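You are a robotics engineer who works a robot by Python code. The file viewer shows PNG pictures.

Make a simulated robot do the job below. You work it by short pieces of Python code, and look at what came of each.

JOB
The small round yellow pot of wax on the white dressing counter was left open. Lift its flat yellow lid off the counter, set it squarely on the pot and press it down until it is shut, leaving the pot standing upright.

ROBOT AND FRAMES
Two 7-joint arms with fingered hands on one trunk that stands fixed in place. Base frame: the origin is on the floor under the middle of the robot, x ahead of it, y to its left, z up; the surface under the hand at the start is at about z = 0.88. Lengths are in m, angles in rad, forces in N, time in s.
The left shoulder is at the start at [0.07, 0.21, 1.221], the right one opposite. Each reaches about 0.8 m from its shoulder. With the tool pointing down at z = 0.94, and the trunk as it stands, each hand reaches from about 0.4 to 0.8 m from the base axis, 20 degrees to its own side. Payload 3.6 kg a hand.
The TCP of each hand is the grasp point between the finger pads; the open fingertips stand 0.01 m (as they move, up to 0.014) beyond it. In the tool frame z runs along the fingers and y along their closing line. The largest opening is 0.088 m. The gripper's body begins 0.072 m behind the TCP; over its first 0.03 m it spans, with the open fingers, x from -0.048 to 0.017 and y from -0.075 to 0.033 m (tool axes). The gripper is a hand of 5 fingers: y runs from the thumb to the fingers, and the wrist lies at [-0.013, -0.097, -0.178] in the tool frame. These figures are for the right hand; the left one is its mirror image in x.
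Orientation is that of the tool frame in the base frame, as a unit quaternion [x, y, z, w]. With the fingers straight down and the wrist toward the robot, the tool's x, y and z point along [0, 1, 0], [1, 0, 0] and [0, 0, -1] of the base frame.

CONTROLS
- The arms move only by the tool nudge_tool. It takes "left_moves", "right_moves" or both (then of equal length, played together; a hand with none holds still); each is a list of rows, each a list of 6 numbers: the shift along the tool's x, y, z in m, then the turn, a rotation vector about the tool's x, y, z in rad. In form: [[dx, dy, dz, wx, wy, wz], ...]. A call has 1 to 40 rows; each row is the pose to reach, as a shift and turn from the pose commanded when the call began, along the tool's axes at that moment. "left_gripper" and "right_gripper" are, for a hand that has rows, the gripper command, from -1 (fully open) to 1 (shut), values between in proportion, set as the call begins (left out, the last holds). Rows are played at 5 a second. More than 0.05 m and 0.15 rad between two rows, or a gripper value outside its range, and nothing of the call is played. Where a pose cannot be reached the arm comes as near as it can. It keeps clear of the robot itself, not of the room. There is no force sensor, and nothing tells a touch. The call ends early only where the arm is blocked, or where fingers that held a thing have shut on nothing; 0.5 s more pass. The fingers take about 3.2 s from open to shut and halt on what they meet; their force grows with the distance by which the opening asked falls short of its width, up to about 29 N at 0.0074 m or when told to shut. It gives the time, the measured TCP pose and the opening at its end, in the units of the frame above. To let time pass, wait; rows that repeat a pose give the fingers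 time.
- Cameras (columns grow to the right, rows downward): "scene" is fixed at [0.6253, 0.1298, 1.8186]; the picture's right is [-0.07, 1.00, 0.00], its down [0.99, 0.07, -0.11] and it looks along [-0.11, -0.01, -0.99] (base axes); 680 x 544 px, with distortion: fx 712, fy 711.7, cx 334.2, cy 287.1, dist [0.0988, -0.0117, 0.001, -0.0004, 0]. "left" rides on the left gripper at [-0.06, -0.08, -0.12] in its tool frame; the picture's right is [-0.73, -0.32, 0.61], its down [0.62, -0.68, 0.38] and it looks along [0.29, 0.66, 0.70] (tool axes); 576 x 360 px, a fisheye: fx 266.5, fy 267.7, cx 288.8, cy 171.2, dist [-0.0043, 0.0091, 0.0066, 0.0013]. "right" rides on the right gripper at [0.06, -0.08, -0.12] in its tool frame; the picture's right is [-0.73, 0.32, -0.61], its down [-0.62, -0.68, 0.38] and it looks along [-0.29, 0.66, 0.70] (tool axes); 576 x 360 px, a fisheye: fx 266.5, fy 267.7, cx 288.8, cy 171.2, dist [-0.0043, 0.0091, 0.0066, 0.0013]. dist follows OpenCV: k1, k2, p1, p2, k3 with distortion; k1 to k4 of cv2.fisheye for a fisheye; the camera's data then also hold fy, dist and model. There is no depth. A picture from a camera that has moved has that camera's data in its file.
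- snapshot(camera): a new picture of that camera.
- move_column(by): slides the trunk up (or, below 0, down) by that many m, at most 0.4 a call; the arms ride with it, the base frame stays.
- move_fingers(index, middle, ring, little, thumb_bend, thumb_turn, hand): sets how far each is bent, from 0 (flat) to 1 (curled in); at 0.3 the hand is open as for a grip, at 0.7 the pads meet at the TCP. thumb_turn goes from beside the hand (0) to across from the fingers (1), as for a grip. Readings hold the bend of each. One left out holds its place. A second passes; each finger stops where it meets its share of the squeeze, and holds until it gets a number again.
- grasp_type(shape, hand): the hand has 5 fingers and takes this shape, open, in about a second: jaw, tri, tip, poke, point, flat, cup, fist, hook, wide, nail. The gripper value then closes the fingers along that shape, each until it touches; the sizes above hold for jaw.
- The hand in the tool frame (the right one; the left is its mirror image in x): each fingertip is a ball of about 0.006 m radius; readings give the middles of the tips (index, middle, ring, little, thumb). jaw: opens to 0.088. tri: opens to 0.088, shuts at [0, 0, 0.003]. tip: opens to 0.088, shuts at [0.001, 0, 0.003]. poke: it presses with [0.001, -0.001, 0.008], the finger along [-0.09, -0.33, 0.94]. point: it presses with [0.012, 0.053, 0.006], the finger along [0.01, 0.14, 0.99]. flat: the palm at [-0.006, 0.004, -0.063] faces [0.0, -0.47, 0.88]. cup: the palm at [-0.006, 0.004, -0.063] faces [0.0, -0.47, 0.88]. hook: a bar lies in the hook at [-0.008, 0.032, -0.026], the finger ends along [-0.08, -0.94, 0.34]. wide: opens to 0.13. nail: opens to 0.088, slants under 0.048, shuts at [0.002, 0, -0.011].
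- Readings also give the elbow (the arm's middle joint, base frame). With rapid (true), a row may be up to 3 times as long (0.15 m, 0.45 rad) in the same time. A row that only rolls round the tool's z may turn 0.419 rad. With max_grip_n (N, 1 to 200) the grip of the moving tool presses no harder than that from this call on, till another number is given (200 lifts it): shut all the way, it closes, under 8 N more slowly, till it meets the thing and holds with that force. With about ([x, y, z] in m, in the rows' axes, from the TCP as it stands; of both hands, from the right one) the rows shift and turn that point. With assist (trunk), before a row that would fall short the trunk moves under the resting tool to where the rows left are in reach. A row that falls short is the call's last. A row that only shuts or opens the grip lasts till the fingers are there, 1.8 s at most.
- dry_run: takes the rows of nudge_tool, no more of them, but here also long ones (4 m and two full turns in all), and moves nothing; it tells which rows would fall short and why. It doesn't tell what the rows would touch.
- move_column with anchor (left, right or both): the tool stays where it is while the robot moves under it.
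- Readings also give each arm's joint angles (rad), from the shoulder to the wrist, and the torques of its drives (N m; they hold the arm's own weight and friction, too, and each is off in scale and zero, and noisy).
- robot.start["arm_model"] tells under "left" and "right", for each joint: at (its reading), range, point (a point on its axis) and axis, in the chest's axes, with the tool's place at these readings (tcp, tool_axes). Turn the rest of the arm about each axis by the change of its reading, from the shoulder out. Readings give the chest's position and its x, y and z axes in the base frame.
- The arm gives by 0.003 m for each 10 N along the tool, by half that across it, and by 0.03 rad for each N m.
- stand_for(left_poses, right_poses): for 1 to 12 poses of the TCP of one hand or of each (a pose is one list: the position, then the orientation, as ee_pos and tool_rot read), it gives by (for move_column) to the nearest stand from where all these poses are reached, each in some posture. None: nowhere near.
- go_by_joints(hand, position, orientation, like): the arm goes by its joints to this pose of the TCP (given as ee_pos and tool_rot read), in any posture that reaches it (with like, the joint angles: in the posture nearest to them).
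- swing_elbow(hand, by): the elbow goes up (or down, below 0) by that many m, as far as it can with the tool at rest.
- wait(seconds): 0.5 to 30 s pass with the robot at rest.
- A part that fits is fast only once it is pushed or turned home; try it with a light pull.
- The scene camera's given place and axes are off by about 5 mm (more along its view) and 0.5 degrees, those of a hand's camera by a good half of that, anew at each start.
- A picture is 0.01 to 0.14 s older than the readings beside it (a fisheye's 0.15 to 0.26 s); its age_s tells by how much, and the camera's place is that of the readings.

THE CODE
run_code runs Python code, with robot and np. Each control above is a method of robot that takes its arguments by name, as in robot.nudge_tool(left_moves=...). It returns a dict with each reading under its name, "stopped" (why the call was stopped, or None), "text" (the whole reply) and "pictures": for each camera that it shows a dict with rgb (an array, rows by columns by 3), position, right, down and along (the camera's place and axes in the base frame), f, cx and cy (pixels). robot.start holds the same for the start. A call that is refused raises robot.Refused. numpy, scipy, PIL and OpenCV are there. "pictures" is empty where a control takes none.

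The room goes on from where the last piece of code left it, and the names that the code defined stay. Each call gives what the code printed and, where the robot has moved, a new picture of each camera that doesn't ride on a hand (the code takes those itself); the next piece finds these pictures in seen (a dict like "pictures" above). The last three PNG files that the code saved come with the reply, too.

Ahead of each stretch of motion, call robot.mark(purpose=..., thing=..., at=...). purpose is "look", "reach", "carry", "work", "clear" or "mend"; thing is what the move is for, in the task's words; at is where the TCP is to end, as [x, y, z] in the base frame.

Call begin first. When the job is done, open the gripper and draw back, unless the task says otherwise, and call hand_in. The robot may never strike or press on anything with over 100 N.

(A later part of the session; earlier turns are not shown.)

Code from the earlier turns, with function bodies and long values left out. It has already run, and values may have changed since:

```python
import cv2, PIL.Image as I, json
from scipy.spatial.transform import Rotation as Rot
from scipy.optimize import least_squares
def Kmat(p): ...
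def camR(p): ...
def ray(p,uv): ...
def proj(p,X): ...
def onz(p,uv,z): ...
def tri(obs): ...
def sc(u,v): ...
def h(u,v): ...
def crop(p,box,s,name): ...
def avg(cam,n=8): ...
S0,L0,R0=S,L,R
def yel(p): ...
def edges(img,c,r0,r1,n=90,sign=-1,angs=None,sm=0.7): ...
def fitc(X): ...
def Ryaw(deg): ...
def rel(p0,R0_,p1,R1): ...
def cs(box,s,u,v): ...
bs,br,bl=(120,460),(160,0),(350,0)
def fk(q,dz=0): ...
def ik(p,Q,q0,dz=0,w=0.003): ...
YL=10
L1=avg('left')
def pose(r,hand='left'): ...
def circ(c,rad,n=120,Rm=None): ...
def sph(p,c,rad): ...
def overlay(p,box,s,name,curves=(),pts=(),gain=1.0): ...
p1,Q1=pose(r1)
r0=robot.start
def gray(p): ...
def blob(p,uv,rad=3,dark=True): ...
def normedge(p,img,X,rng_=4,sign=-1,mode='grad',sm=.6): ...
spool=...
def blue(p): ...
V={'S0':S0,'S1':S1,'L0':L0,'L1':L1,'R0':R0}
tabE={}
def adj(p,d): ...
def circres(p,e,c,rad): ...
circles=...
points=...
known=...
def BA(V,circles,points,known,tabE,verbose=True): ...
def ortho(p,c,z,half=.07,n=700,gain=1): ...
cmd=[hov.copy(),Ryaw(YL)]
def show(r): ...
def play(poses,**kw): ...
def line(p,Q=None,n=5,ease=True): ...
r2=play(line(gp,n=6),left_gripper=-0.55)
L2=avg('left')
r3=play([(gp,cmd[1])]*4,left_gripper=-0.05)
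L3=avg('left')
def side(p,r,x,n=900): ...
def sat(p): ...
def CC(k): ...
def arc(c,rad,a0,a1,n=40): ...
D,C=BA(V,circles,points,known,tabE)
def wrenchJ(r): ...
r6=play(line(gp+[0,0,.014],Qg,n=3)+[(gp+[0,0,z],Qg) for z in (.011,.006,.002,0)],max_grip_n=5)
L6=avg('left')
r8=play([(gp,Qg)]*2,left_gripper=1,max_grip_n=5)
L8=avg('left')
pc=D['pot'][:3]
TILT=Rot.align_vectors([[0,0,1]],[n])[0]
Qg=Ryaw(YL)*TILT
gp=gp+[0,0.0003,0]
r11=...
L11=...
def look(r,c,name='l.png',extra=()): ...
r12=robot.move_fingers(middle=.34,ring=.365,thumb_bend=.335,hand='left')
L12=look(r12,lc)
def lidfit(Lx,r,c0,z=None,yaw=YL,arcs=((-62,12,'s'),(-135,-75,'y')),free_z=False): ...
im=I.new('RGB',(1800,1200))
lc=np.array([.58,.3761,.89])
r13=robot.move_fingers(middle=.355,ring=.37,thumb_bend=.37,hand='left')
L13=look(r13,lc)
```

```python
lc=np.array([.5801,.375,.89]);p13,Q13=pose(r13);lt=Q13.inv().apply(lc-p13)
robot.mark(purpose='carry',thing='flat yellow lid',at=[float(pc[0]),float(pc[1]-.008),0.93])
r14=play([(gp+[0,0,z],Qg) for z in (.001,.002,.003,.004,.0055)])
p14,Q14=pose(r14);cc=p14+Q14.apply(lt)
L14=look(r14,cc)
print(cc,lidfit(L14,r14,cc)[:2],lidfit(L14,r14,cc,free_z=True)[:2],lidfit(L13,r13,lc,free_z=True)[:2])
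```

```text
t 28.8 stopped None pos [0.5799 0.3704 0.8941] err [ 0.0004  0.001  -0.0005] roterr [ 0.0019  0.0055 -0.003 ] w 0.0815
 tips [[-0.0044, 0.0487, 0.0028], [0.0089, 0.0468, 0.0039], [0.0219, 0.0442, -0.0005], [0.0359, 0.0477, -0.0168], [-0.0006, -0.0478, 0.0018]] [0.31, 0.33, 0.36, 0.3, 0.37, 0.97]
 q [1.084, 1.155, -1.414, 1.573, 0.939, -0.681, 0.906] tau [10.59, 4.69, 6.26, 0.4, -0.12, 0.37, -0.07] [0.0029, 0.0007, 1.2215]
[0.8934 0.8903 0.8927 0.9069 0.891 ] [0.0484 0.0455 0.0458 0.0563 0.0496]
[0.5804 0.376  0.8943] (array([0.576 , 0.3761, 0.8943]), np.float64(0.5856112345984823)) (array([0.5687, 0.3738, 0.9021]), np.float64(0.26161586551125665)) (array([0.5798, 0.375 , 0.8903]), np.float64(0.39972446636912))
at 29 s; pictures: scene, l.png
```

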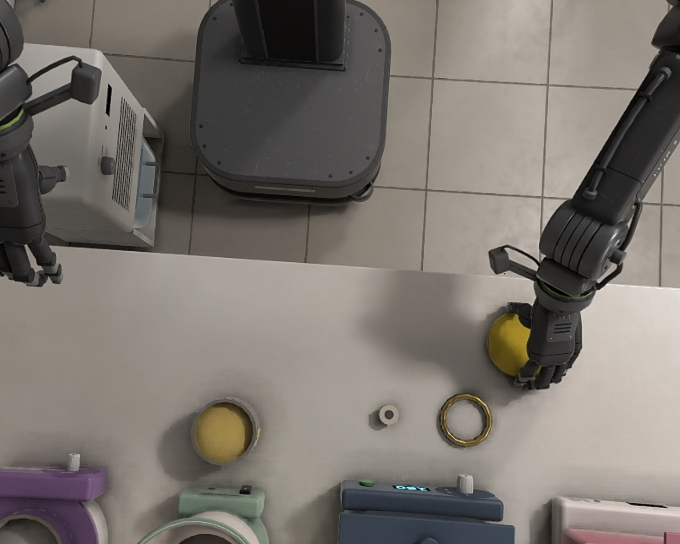

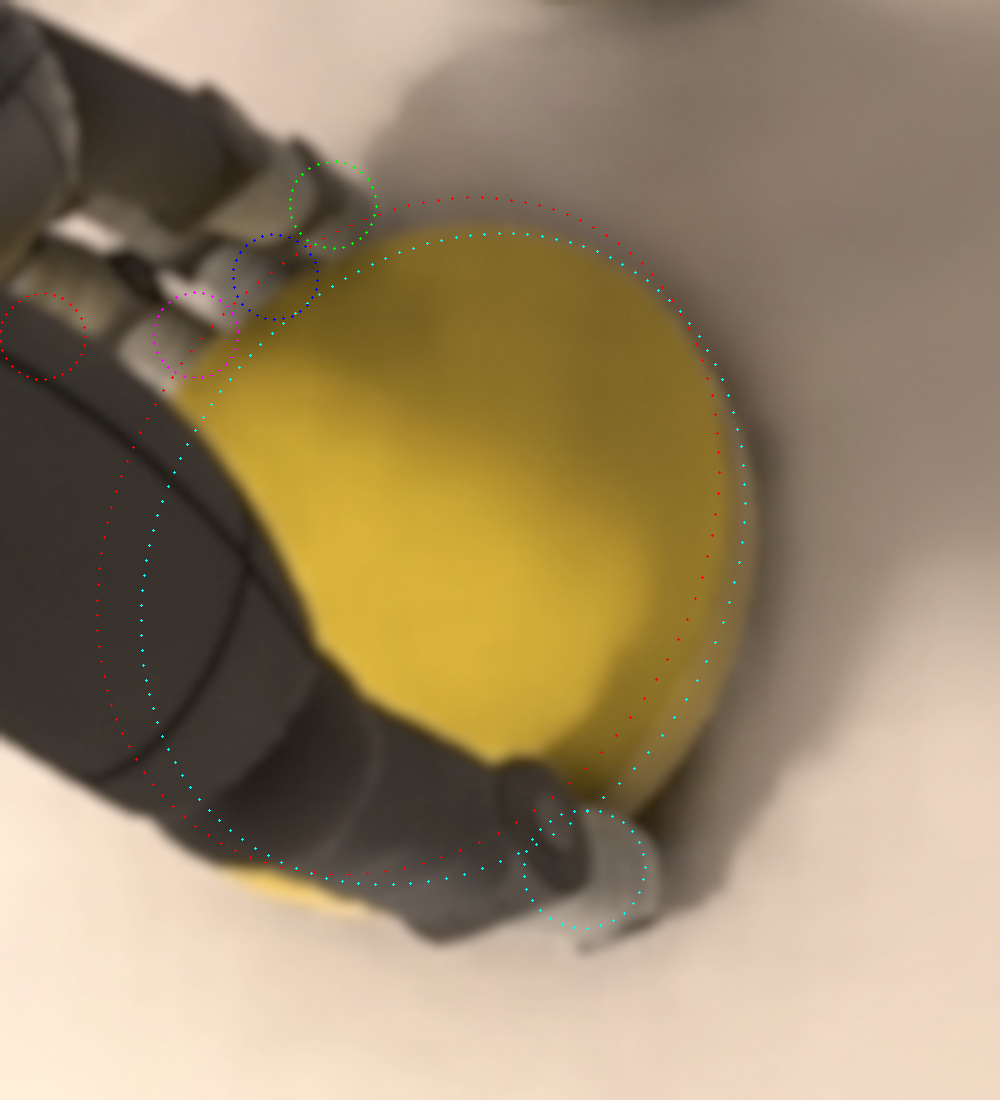

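```python
pcam=Q1.inv().apply(L1['position']-p1);Rcam=Q1.inv()*Rot.from_matrix(camR(L1))
def tpose(Lx):
    Q=Rot.from_matrix(camR(Lx))*Rcam.inv();return Lx['position']-Q.apply(pcam),Q
for nm,Lx,r in (('12',L12,r12),('13',L13,r13),('14',L14,r14)):
    p,Q=tpose(Lx);pr,Qr=pose(r);print(nm,p,p-pr,(Q*Qr.inv()).as_rotvec())
L14=avg('left');S14=avg('scene');p14,Q14=tpose(L14);print(p14,(Q14*Qg.inv()).as_rotvec())
p13,Q13=tpose(L13);lt=Q13.inv().apply(lc-p13);cc=p14+Q14.apply(lt);print(lt,cc)
for z in (.890,.892,.894): print(lidfit(L14,r14,np.r_[cc[:2],z])[:2])
As=adj(S14,D['cS']);E=normedge(As,yel(S14),arc(cc,.0425,-150,-30,40),3,-1)[0]
for z in (.890,.894):
    W=onz(As,E,z);print(z,least_squares(lambda q:np.hypot(W[:,0]-q[0],W[:,1]-q[1])-.0425,cc[:2]).x)
im=I.new('RGB',(1600,880))
for i,p in enumerate((L13,L14)): im.paste(crop(p,(220,120,420,340),4,None),(800*i,0))
im.save('a.png')
I.fromarray(np.clip(128+3*(L14['f32']-L13['f32']),0,255).astype(np.uint8)[60:340,200:460]).resize((1040,1120),I.BICUBIC).save('b.png')
```

```text
12 [0.5807 0.3696 0.8897] [0.0014 0.0003 0.0002] [ 0.0034 -0.0002 -0.0024]
13 [0.581  0.3697 0.8899] [0.0014 0.0003 0.0001] [ 0.0021  0.0024 -0.0027]
14 [0.5785 0.3708 0.8938] [-0.0014  0.0004 -0.0003] [ 0.0031 -0.0015 -0.0004]
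[0.5785 0.3708 0.8938] [ 0.0051  0.004  -0.0034]
[ 0.0053  0.     -0.0009] [0.5776 0.3761 0.8939]
(array([0.579 , 0.3765, 0.89  ]), np.float64(0.8913514156182429))
(array([0.5768, 0.3755, 0.892 ]), np.float64(1.1279893035488362))
(array([0.5753, 0.3753, 0.894 ]), np.float64(0.8035286705412537))
0.89 [0.5774 0.3765]
0.894 [0.5776 0.3757]
at 29 s; pictures: a.png, b.png
```

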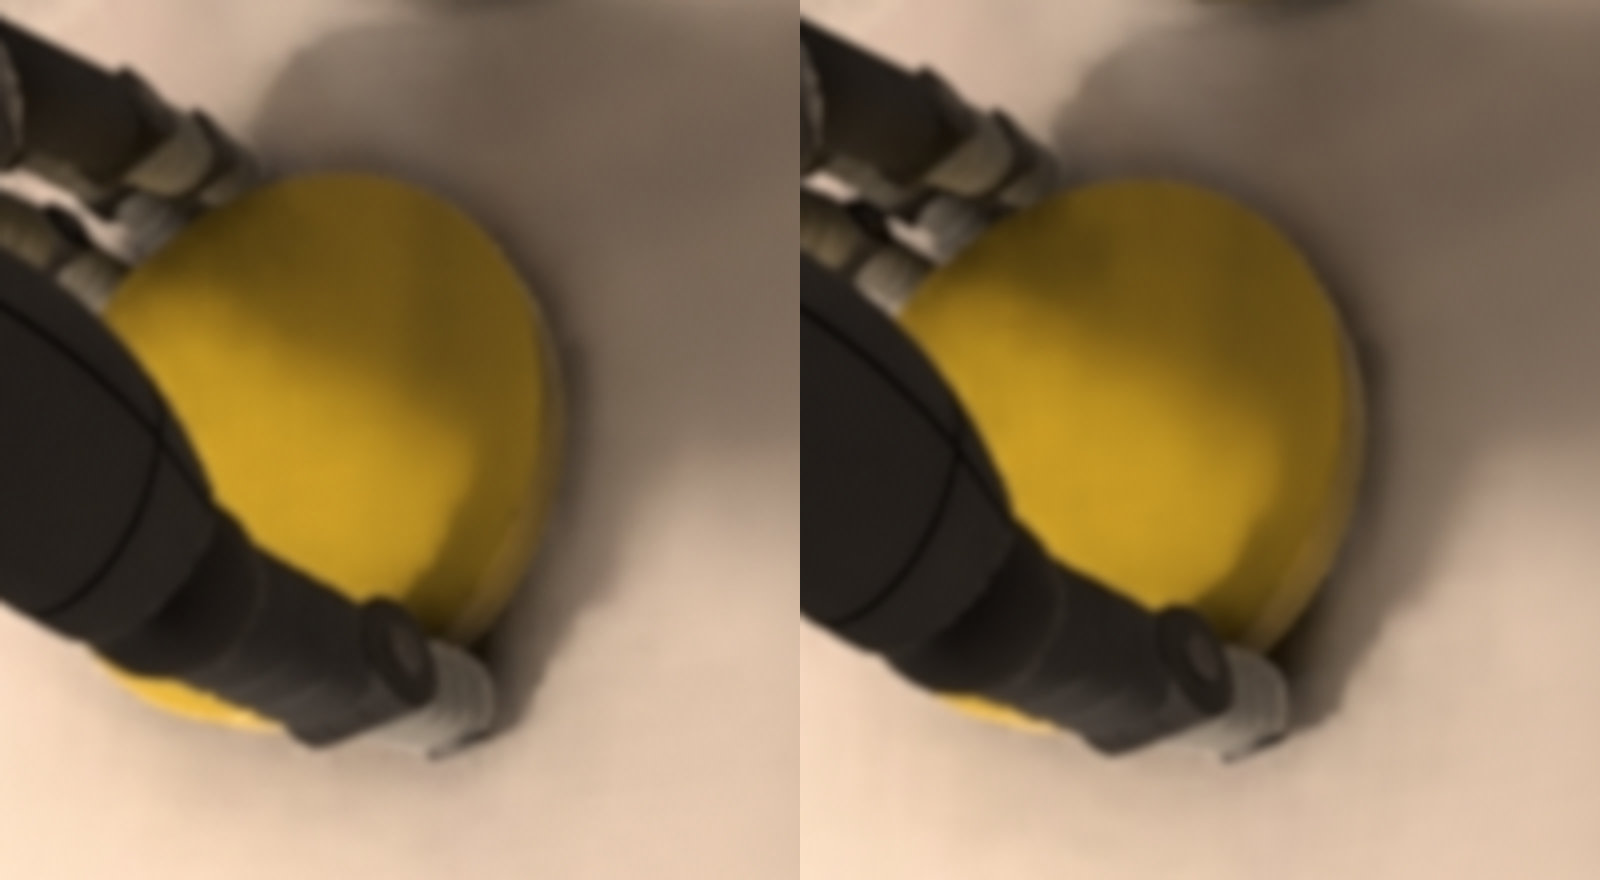

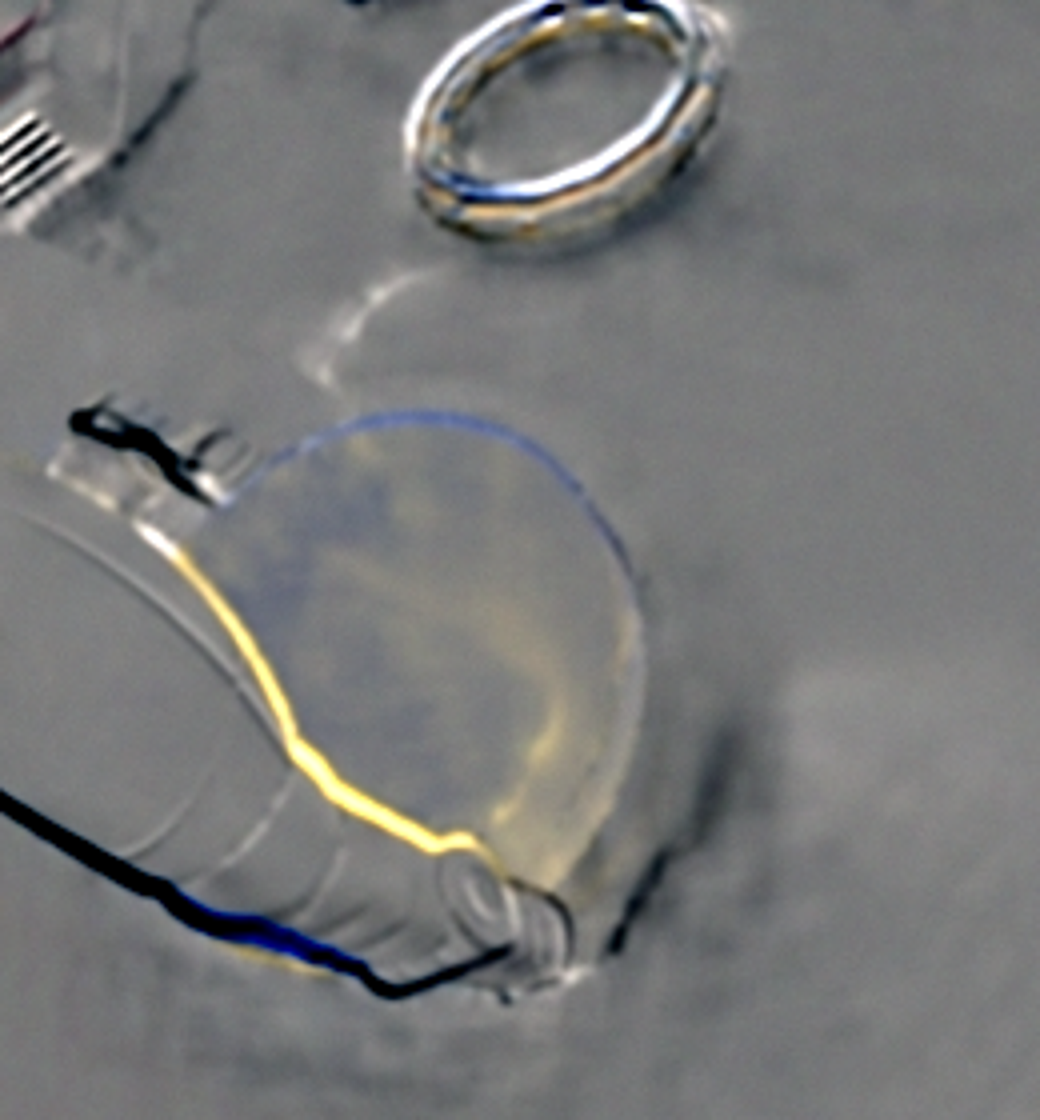

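```python
r15=play([(gp+[0,0,z],Qg) for z in (.007,.0095,.013,.017)])
L15=avg('left');S15=avg('scene');p15,Q15=tpose(L15)
im=I.new('RGB',(1600,880))
for i,p in enumerate((L14,L15)): im.paste(crop(p,(220,120,420,340),4,None),(800*i,0))
im.save('a.png')
I.fromarray(np.clip(128+3*(L15['f32']-L14['f32']),0,255).astype(np.uint8)[60:340,200:460]).resize((1040,1120),I.BICUBIC).save('b.png')
```

```text
t 30.1 stopped None pos [0.5794 0.3691 0.9054] err [-0.0001 -0.0003 -0.0007] roterr [ 0.0007  0.004  -0.003 ] w 0.0819
 tips [[-0.0044, 0.0487, 0.0028], [0.0088, 0.0457, 0.0033], [0.0219, 0.0442, -0.0005], [0.0359, 0.0477, -0.0168], [0.0004, -0.0477, 0.001]] [0.31, 0.33, 0.36, 0.3, 0.37, 0.97]
 q [1.101, 1.166, -1.403, 1.595, 0.956, -0.709, 0.897] tau [10.4, 4.41, 6.26, 0.73, -0.11, 0.34, -0.04] [0.0029, 0.0007, 1.2215]
at 30 s; pictures: scene, a.png, b.png
```

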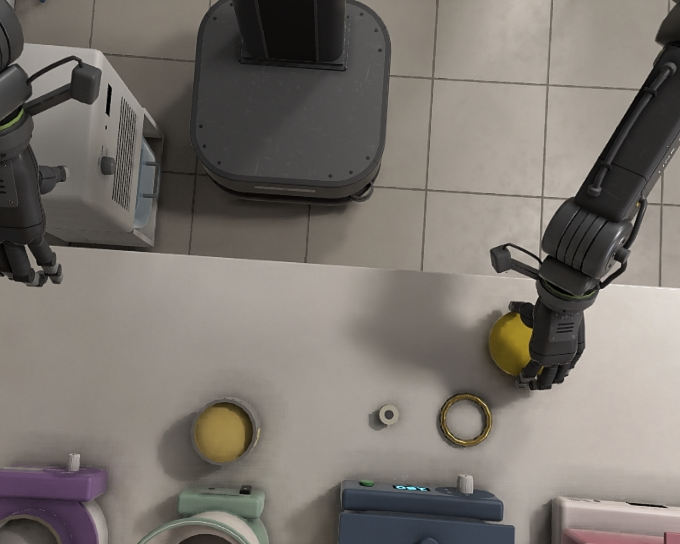

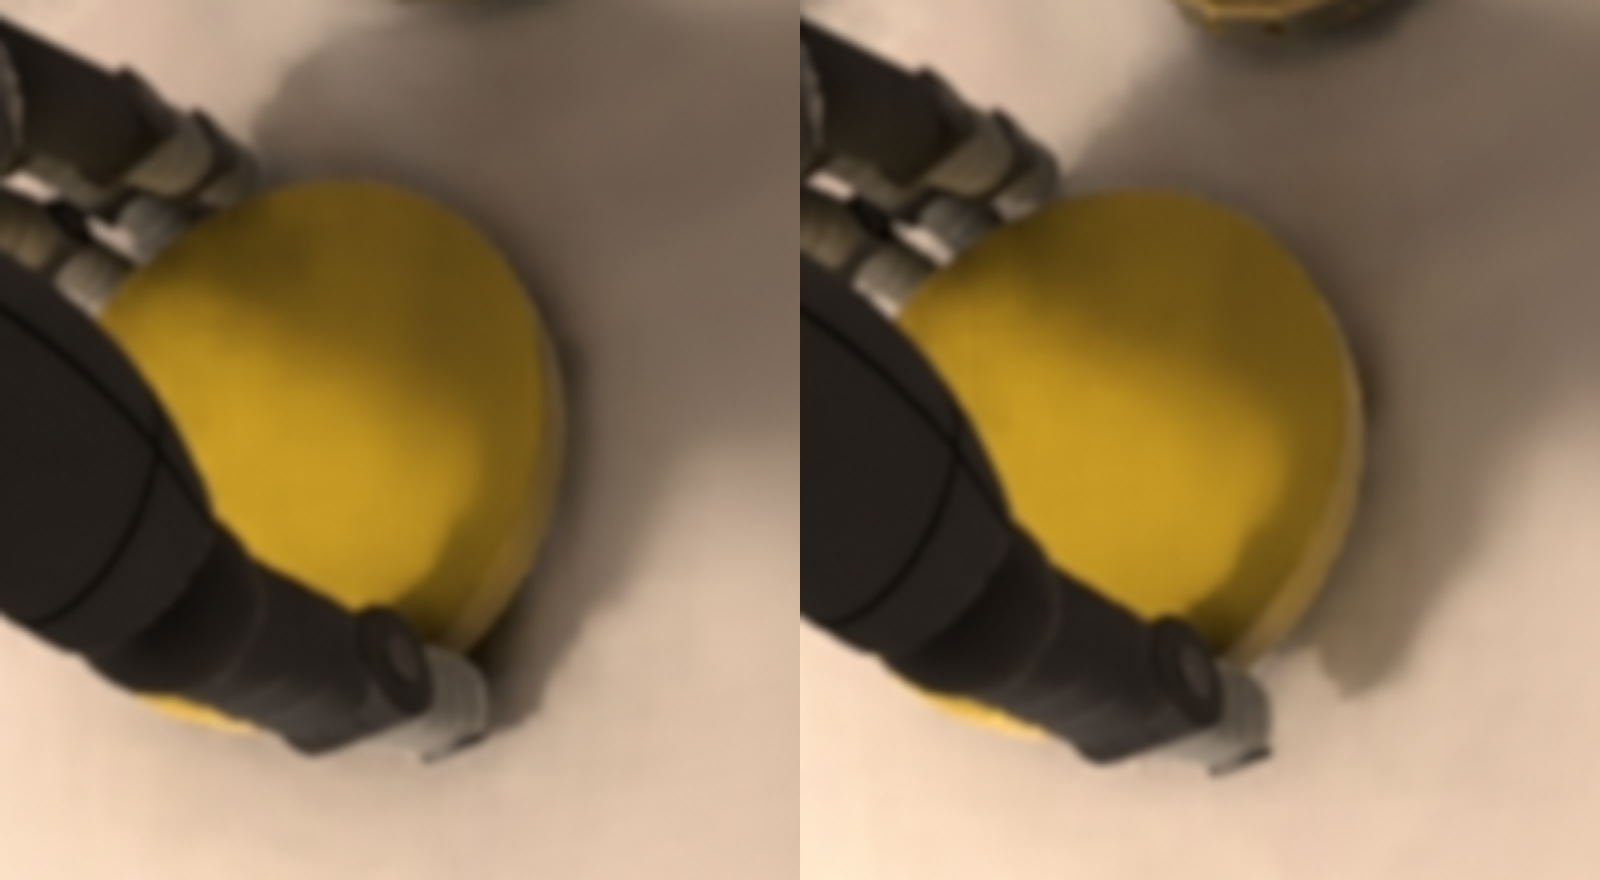

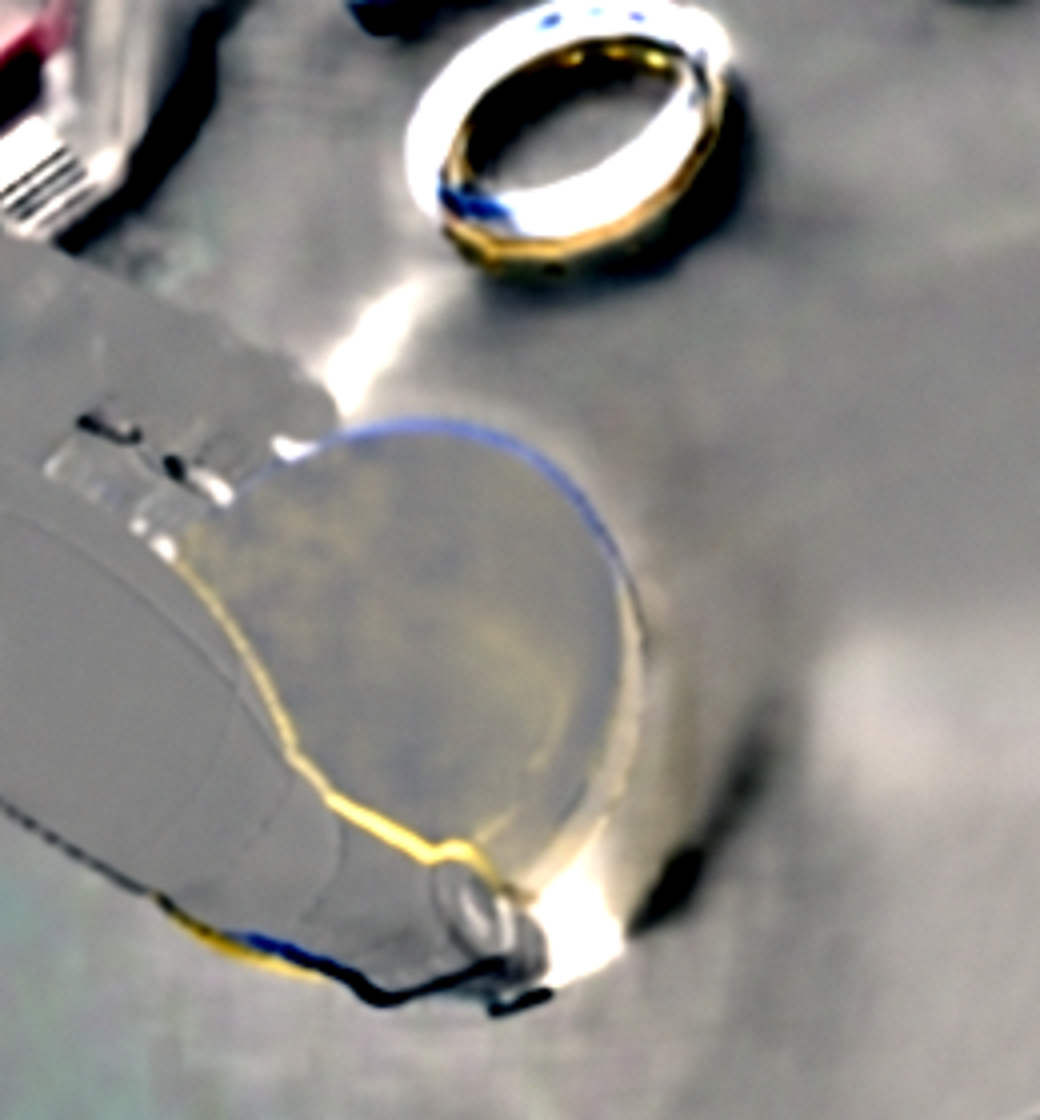

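```python
YP=-15
W1=np.array([.62,.095,.925])
rows=[rel(cmd[0],cmd[1],*a) for a in [(W1,Ryaw(-10)*TILT),((.66,.05,.955),Ryaw(-13)*TILT),((pc[0],pc[1]-.006,.95),Ryaw(YP)*TILT),((pc[0],pc[1]-.006,.915),Ryaw(YP)*TILT)]]
t=robot.dry_run(left_moves=rows)['text'];print(t)
if 'every row' in t:
    r16=play(line(W1,Ryaw(-10)*TILT,n=13))
    L16=avg('left');S16=avg('scene');R16=avg('right');p16,Q16=tpose(L16)
    crop(L16,(0,0,576,360),3,'l.png');crop(R16,(0,0,288,180),6,'r.png')
    I.fromarray(np.clip(128+3*(L16['f32']-L15['f32']),0,255).astype(np.uint8)[60:340,200:460]).resize((1040,1120),I.BICUBIC).save('b.png')
```

```text
every row is in reach
left fingertips at the last pose, as now bent (base frame): [[0.756, -0.015, 0.914], [0.757, -0.001, 0.911], [0.758, 0.012, 0.913], [0.766, 0.027, 0.926], [0.664, 0.014, 0.912]]
t 33.2 stopped None pos [0.6192 0.0949 0.9266] err [-0.0008 -0.0001  0.0016] roterr [-0.0021 -0.0048 -0.0013] w 0.0819
 tips [[-0.0044, 0.0487, 0.0028], [0.0088, 0.0457, 0.0033], [0.0219, 0.0442, -0.0005], [0.0359, 0.0477, -0.0168], [0.0004, -0.0477, 0.001]] [0.31, 0.33, 0.36, 0.3, 0.37, 0.97]
 q [1.213, 0.611, -1.431, 1.529, 0.843, -0.916, 0.953] tau [13.55, 0.54, 5.91, 1.01, -0.33, 0.38, -0.03] [0.0024, 0.001, 1.2212]
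at 33 s; pictures: scene, l.png, r.png, b.png
```

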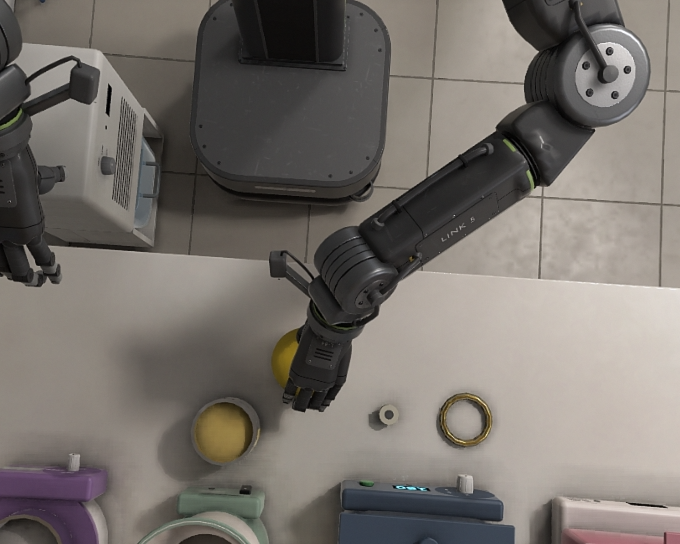

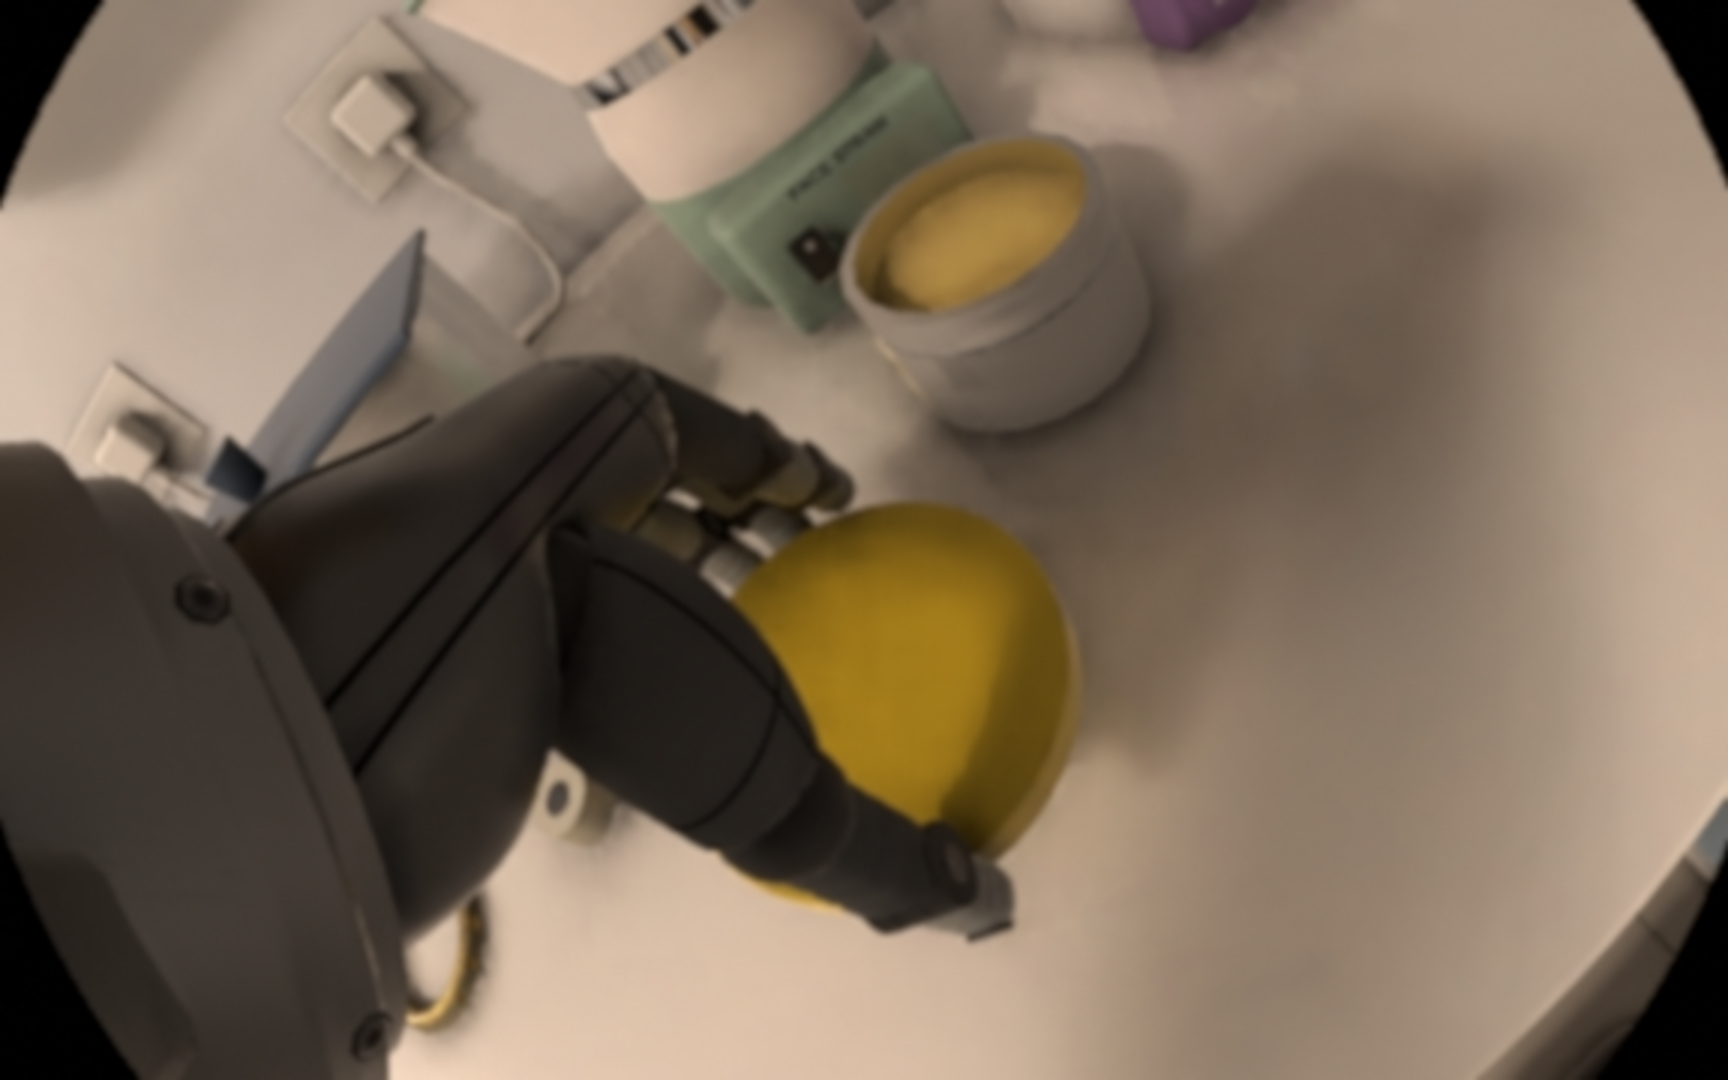

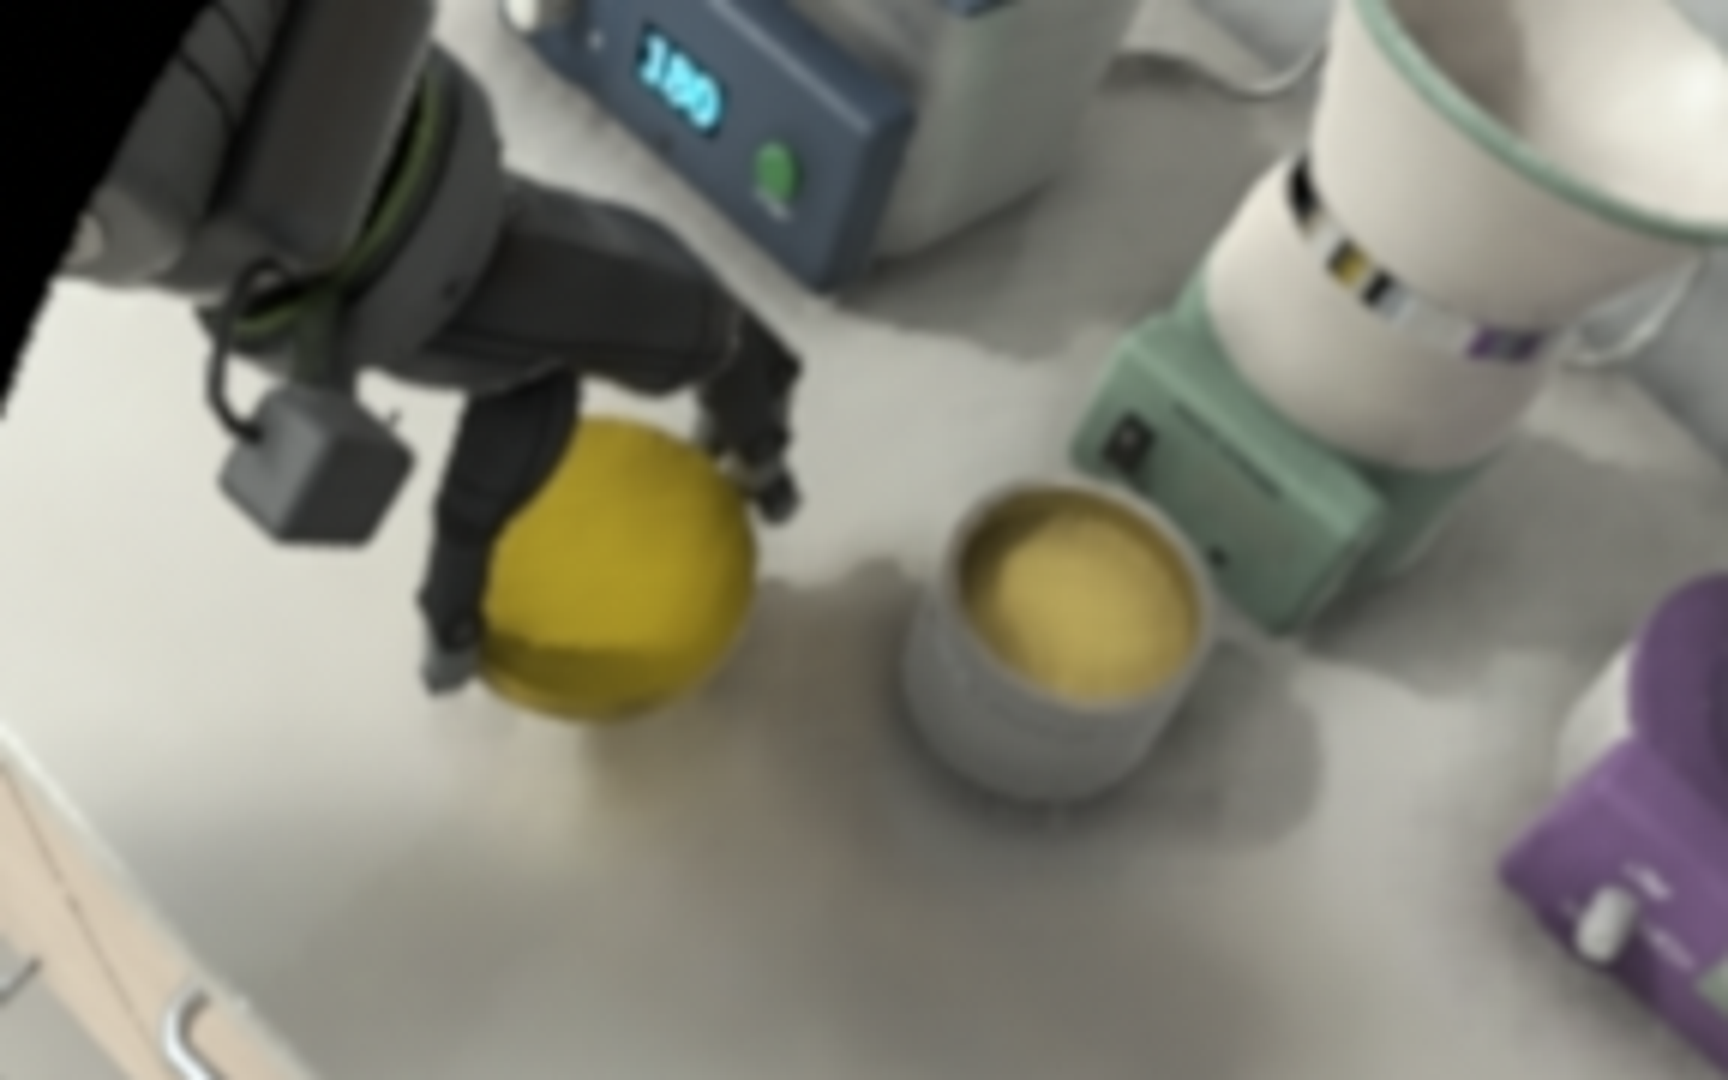

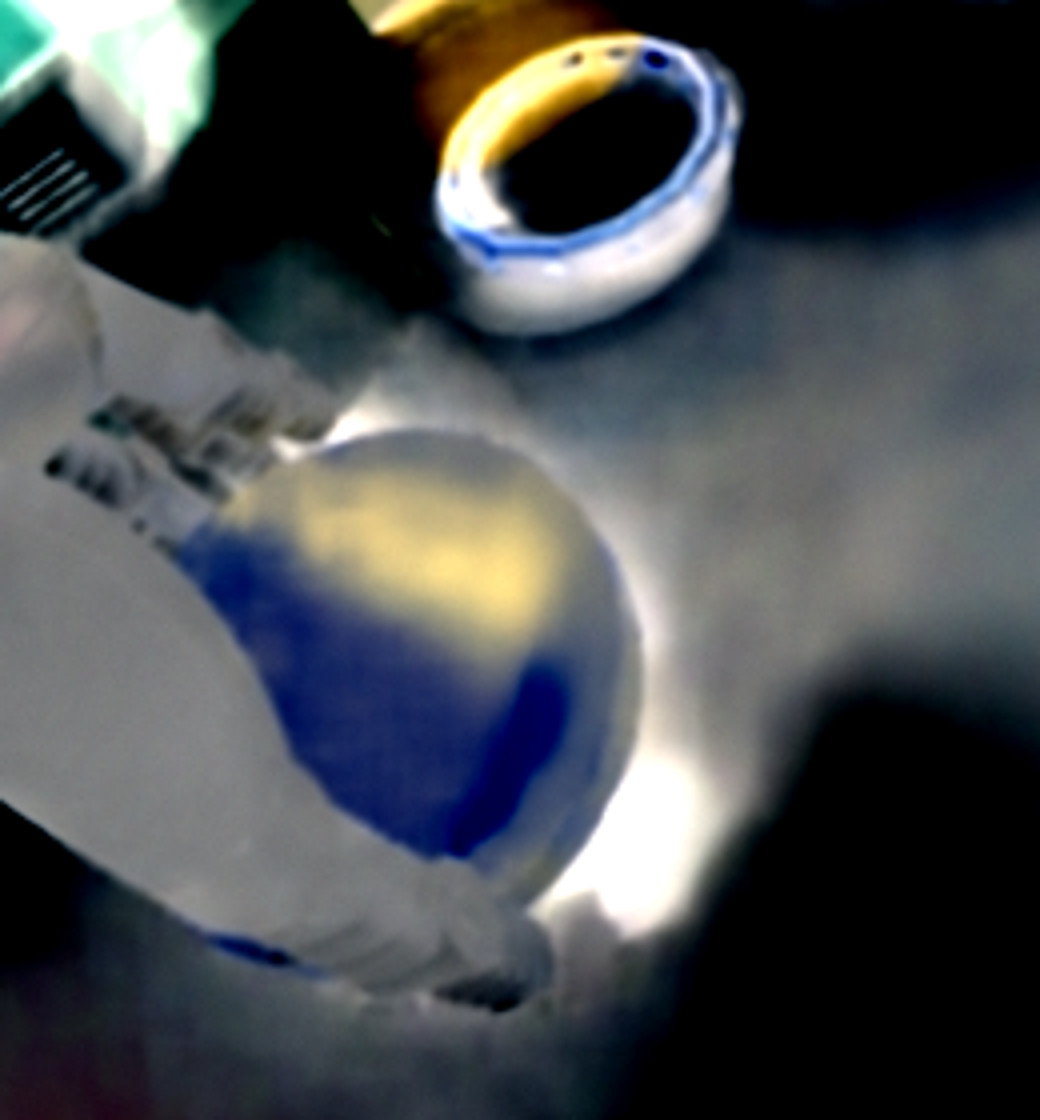

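```python
V.update({'L16':L16,'R16':R16,'S16':S16})
print(R16['position']-R0['position'],(Rot.from_matrix(camR(R16))*Rot.from_matrix(camR(R0)).inv()).as_rotvec())
def chroma(p):
    a=p['f32'];return (a[...,1]-a[...,2])-(0.13 if p['model']=='fisheye' and p['position'][2]<1.2 else 0.06)*a[...,1]
potE2={}
for k in ('S16','R16','L16'):
    cc=D['pot'].copy()
    for it in range(2):
        e,st=normedge(CC(k),chroma(V[k]),circ(cc[:3],cc[3],61)[:-1],4-it*1.5,-1);e=e[st>0];f=fitc(onz(CC(k),e,cc[2]));cc=np.r_[f[0][:2],cc[2],f[0][2]]
    potE2[k]=e;print(k,f)
circles['pot']=(D['pot'],potE2,.3)
points['switch'][1]['L16']=blob(L16,cs((0,0),3,811,246),1,False);points['switch'][1]['R16']=blob(R16,cs((0,0),6,1132,438),1,False)
points['switch'][1]['S0']=blob(S0,cs(bs,8,1003,228),.8,False);print(points['switch'])
spool['L16']=blob(L16,cs((0,0),3,560,797),5)
points['led']=([.79,-.01,.905],{'S0':blob(S0,cs(bs,8,733,228),1.5),'R0':blob(R0,cs(br,8,345,747),2),'R16':blob(R16,cs((0,0),6,1218,558),2)},.6)
D,C=BA(V,circles,points,known,tabE,verbose=True)
pc=D['pot'][:3]
overlay(C['L16'],(270,35,400,155),8,'l.png',[circ(pc,D['pot'][3]),circ(pc,.0405),circ(pc-[0,0,.014],.0405),circ(np.r_[pc[:2],.880],.0405)],gain=1.3)
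overlay(C['R16'],(140,70,215,145),12,'r.png',[circ(pc,D['pot'][3]),circ(pc,.0405),circ(pc-[0,0,.014],.0405),circ(np.r_[pc[:2],.880],.0405)],gain=1.1)
overlay(C['S16'],(180,385,275,480),10,'s.png',[circ(pc,D['pot'][3]),circ(pc,.0405),circ(np.r_[pc[:2],.880],.0405)],gain=1.1)
```

```text
[ 0.0017 -0.0011  0.0014] [-0.0005  0.0002  0.0003]
S16 (array([0.7105, 0.0079, 0.0355]), np.float64(0.00017805571448572605))
R16 (array([0.7143, 0.0076, 0.0351]), np.float64(0.0003184821727417097))
L16 (array([0.7128, 0.0072, 0.0357]), np.float64(0.0003941090064374504))
([0.779, 0.036, 0.914], {'S0': array([244.8823, 488.0516]), 'R0': (188.0625, 72.6875), 'L0': (429.5625, 51.4375), 'L16': array([269.5909,  81.5234]), 'R16': array([187.4099,  72.2777])}, 0.7)
lid S0 -0.16 0.11
lid L0 -0.06 0.27
lid L1 -0.23 0.35
lid L2 0.22 0.26
pot S16 -0.16 0.16
pot R16 0.26 0.19
pot L16 -0.17 0.27
ring S0 -0.42 0.77
ring L0 -0.21 0.17
ring L1 0.39 0.82
ring R0 -0.03 0.48
lid2 L5 -0.06 0.28
lid2 S5 0.05 0.13
spool S0 [-0.11 -0.14]
spool L0 [ 0.28 -0.06]
spool R0 [ 0.17 -0.01]
spool L1 [-0.   0.1]
spool L5 [-0.26 -0.1 ]
spool L16 [0.03 0.1 ]
switch S0 [ 0.15 -0.13]
switch R0 [ 0.17 -0.21]
switch L0 [-0.   -0.67]
switch L16 [0.21 0.38]
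switch R16 [ 0.13 -0.09]
knob S0 [-0.17  0.47]
knob L1 [0.01 0.27]
knob L0 [0.26 1.25]
knob L2 [-0.22 -0.71]
knob L5 [0.16 0.14]
led S0 [-0.44  0.14]
led R0 [-0.16 -0.22]
led R16 [-0.56  0.01]
tip L1 [-0.6  0. ]
tip L1 [ 0.3 -0.2]
tip L1 [ 0.6 -0.7]
tip L1 [-3.8  0.5]
tip L0 [1.3 1. ]
tip L0 [ 0.9 -0.4]
tip L0 [1.6 1.2]
tip L0 [-0.7  0.8]
tip R0 [ 1.5 -0.8]
tip R0 [0.9 0.1]
tip R0 [-0.8  0.1]
tip R0 [-0.4 -0.4]
tip S1 [ 0.1 -0.5]
tip S1 [-0.2  0.8]
tip S1 [-0.8  0.4]
tab S0 -0.0
tab L0 0.0001
tab L1 0.0001
tab R0 -0.0001
cS [ 0.0016  0.001  -0.0003 -0.      0.006  -0.0025] +- [0.0038 0.0038 0.0019 0.0043 0.0041 0.0027]
cL [ 0.0029  0.0011 -0.      0.0046 -0.0042 -0.0027] +- [0.0005 0.0005 0.0008 0.0024 0.0021 0.0019]
cR [ 0.0028 -0.0013  0.0002  0.0003 -0.0026 -0.0058] +- [0.0009 0.0011 0.0014 0.0042 0.0035 0.0026]
vL0 [ 0.      0.0001  0.     -0.0001 -0.0008  0.0004] +- [0.0003 0.0003 0.0003 0.0013 0.0012 0.0013]
vL1 [-0.     -0.      0.      0.0003  0.0005  0.0007] +- [0.0002 0.0003 0.0003 0.0012 0.0012 0.0013]
vR0 [ 0.0001 -0.0001  0.      0.001   0.0006  0.0005] +- [0.0003 0.0003 0.0003 0.0013 0.0013 0.0014]
vL2 [ 0.0001  0.0001 -0.0002  0.0001  0.0002 -0.0002] +- [0.0003 0.0003 0.0003 0.0014 0.0014 0.0014]
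vL5 [-0.0001 -0.0001  0.0001  0.0004 -0.0005 -0.0007] +- [0.0003 0.0003 0.0003 0.0013 0.0013 0.0014]
vL16 [ 0.      0.     -0.     -0.0005  0.0005 -0.0003] +- [0.0003 0.0003 0.0003 0.0014 0.0014 0.0014]
vR16 [-0.0001  0.0001 -0.     -0.001  -0.0007 -0.0007] +- [0.0003 0.0003 0.0003 0.0013 0.0013 0.0014]
lid [0.5893 0.3701 0.8908 0.0424] +- [0.0006 0.0006 0.0011 0.0003]
pot [0.7127 0.007  0.9274 0.0355] +- [0.0012 0.0007 0.0011 0.0003]
ring [0.6815 0.3091 0.8813 0.0287] +- [0.0009 0.0007 0.0013 0.0006]
lid2 [0.5721 0.3721 0.8895 0.043 ] +- [0.0006 0.0009 0.0016 0.0004]
spool [0.6797 0.2101 0.8971] +- [0.0008 0.0006 0.0009]
switch [0.7789 0.0385 0.9166] +- [0.0015 0.0008 0.0014]
knob [0.7437 0.3054 0.9248] +- [0.0012 0.0007 0.0011]
led [ 0.7856 -0.0051  0.8944] +- [0.0017 0.0009 0.0022]
tab [ 0.49    0.8762 -0.0002] +- [0.0011 0.0027 0.0036]
cost 33.45359818996243
at 33 s; pictures: l.png, r.png, s.png
```

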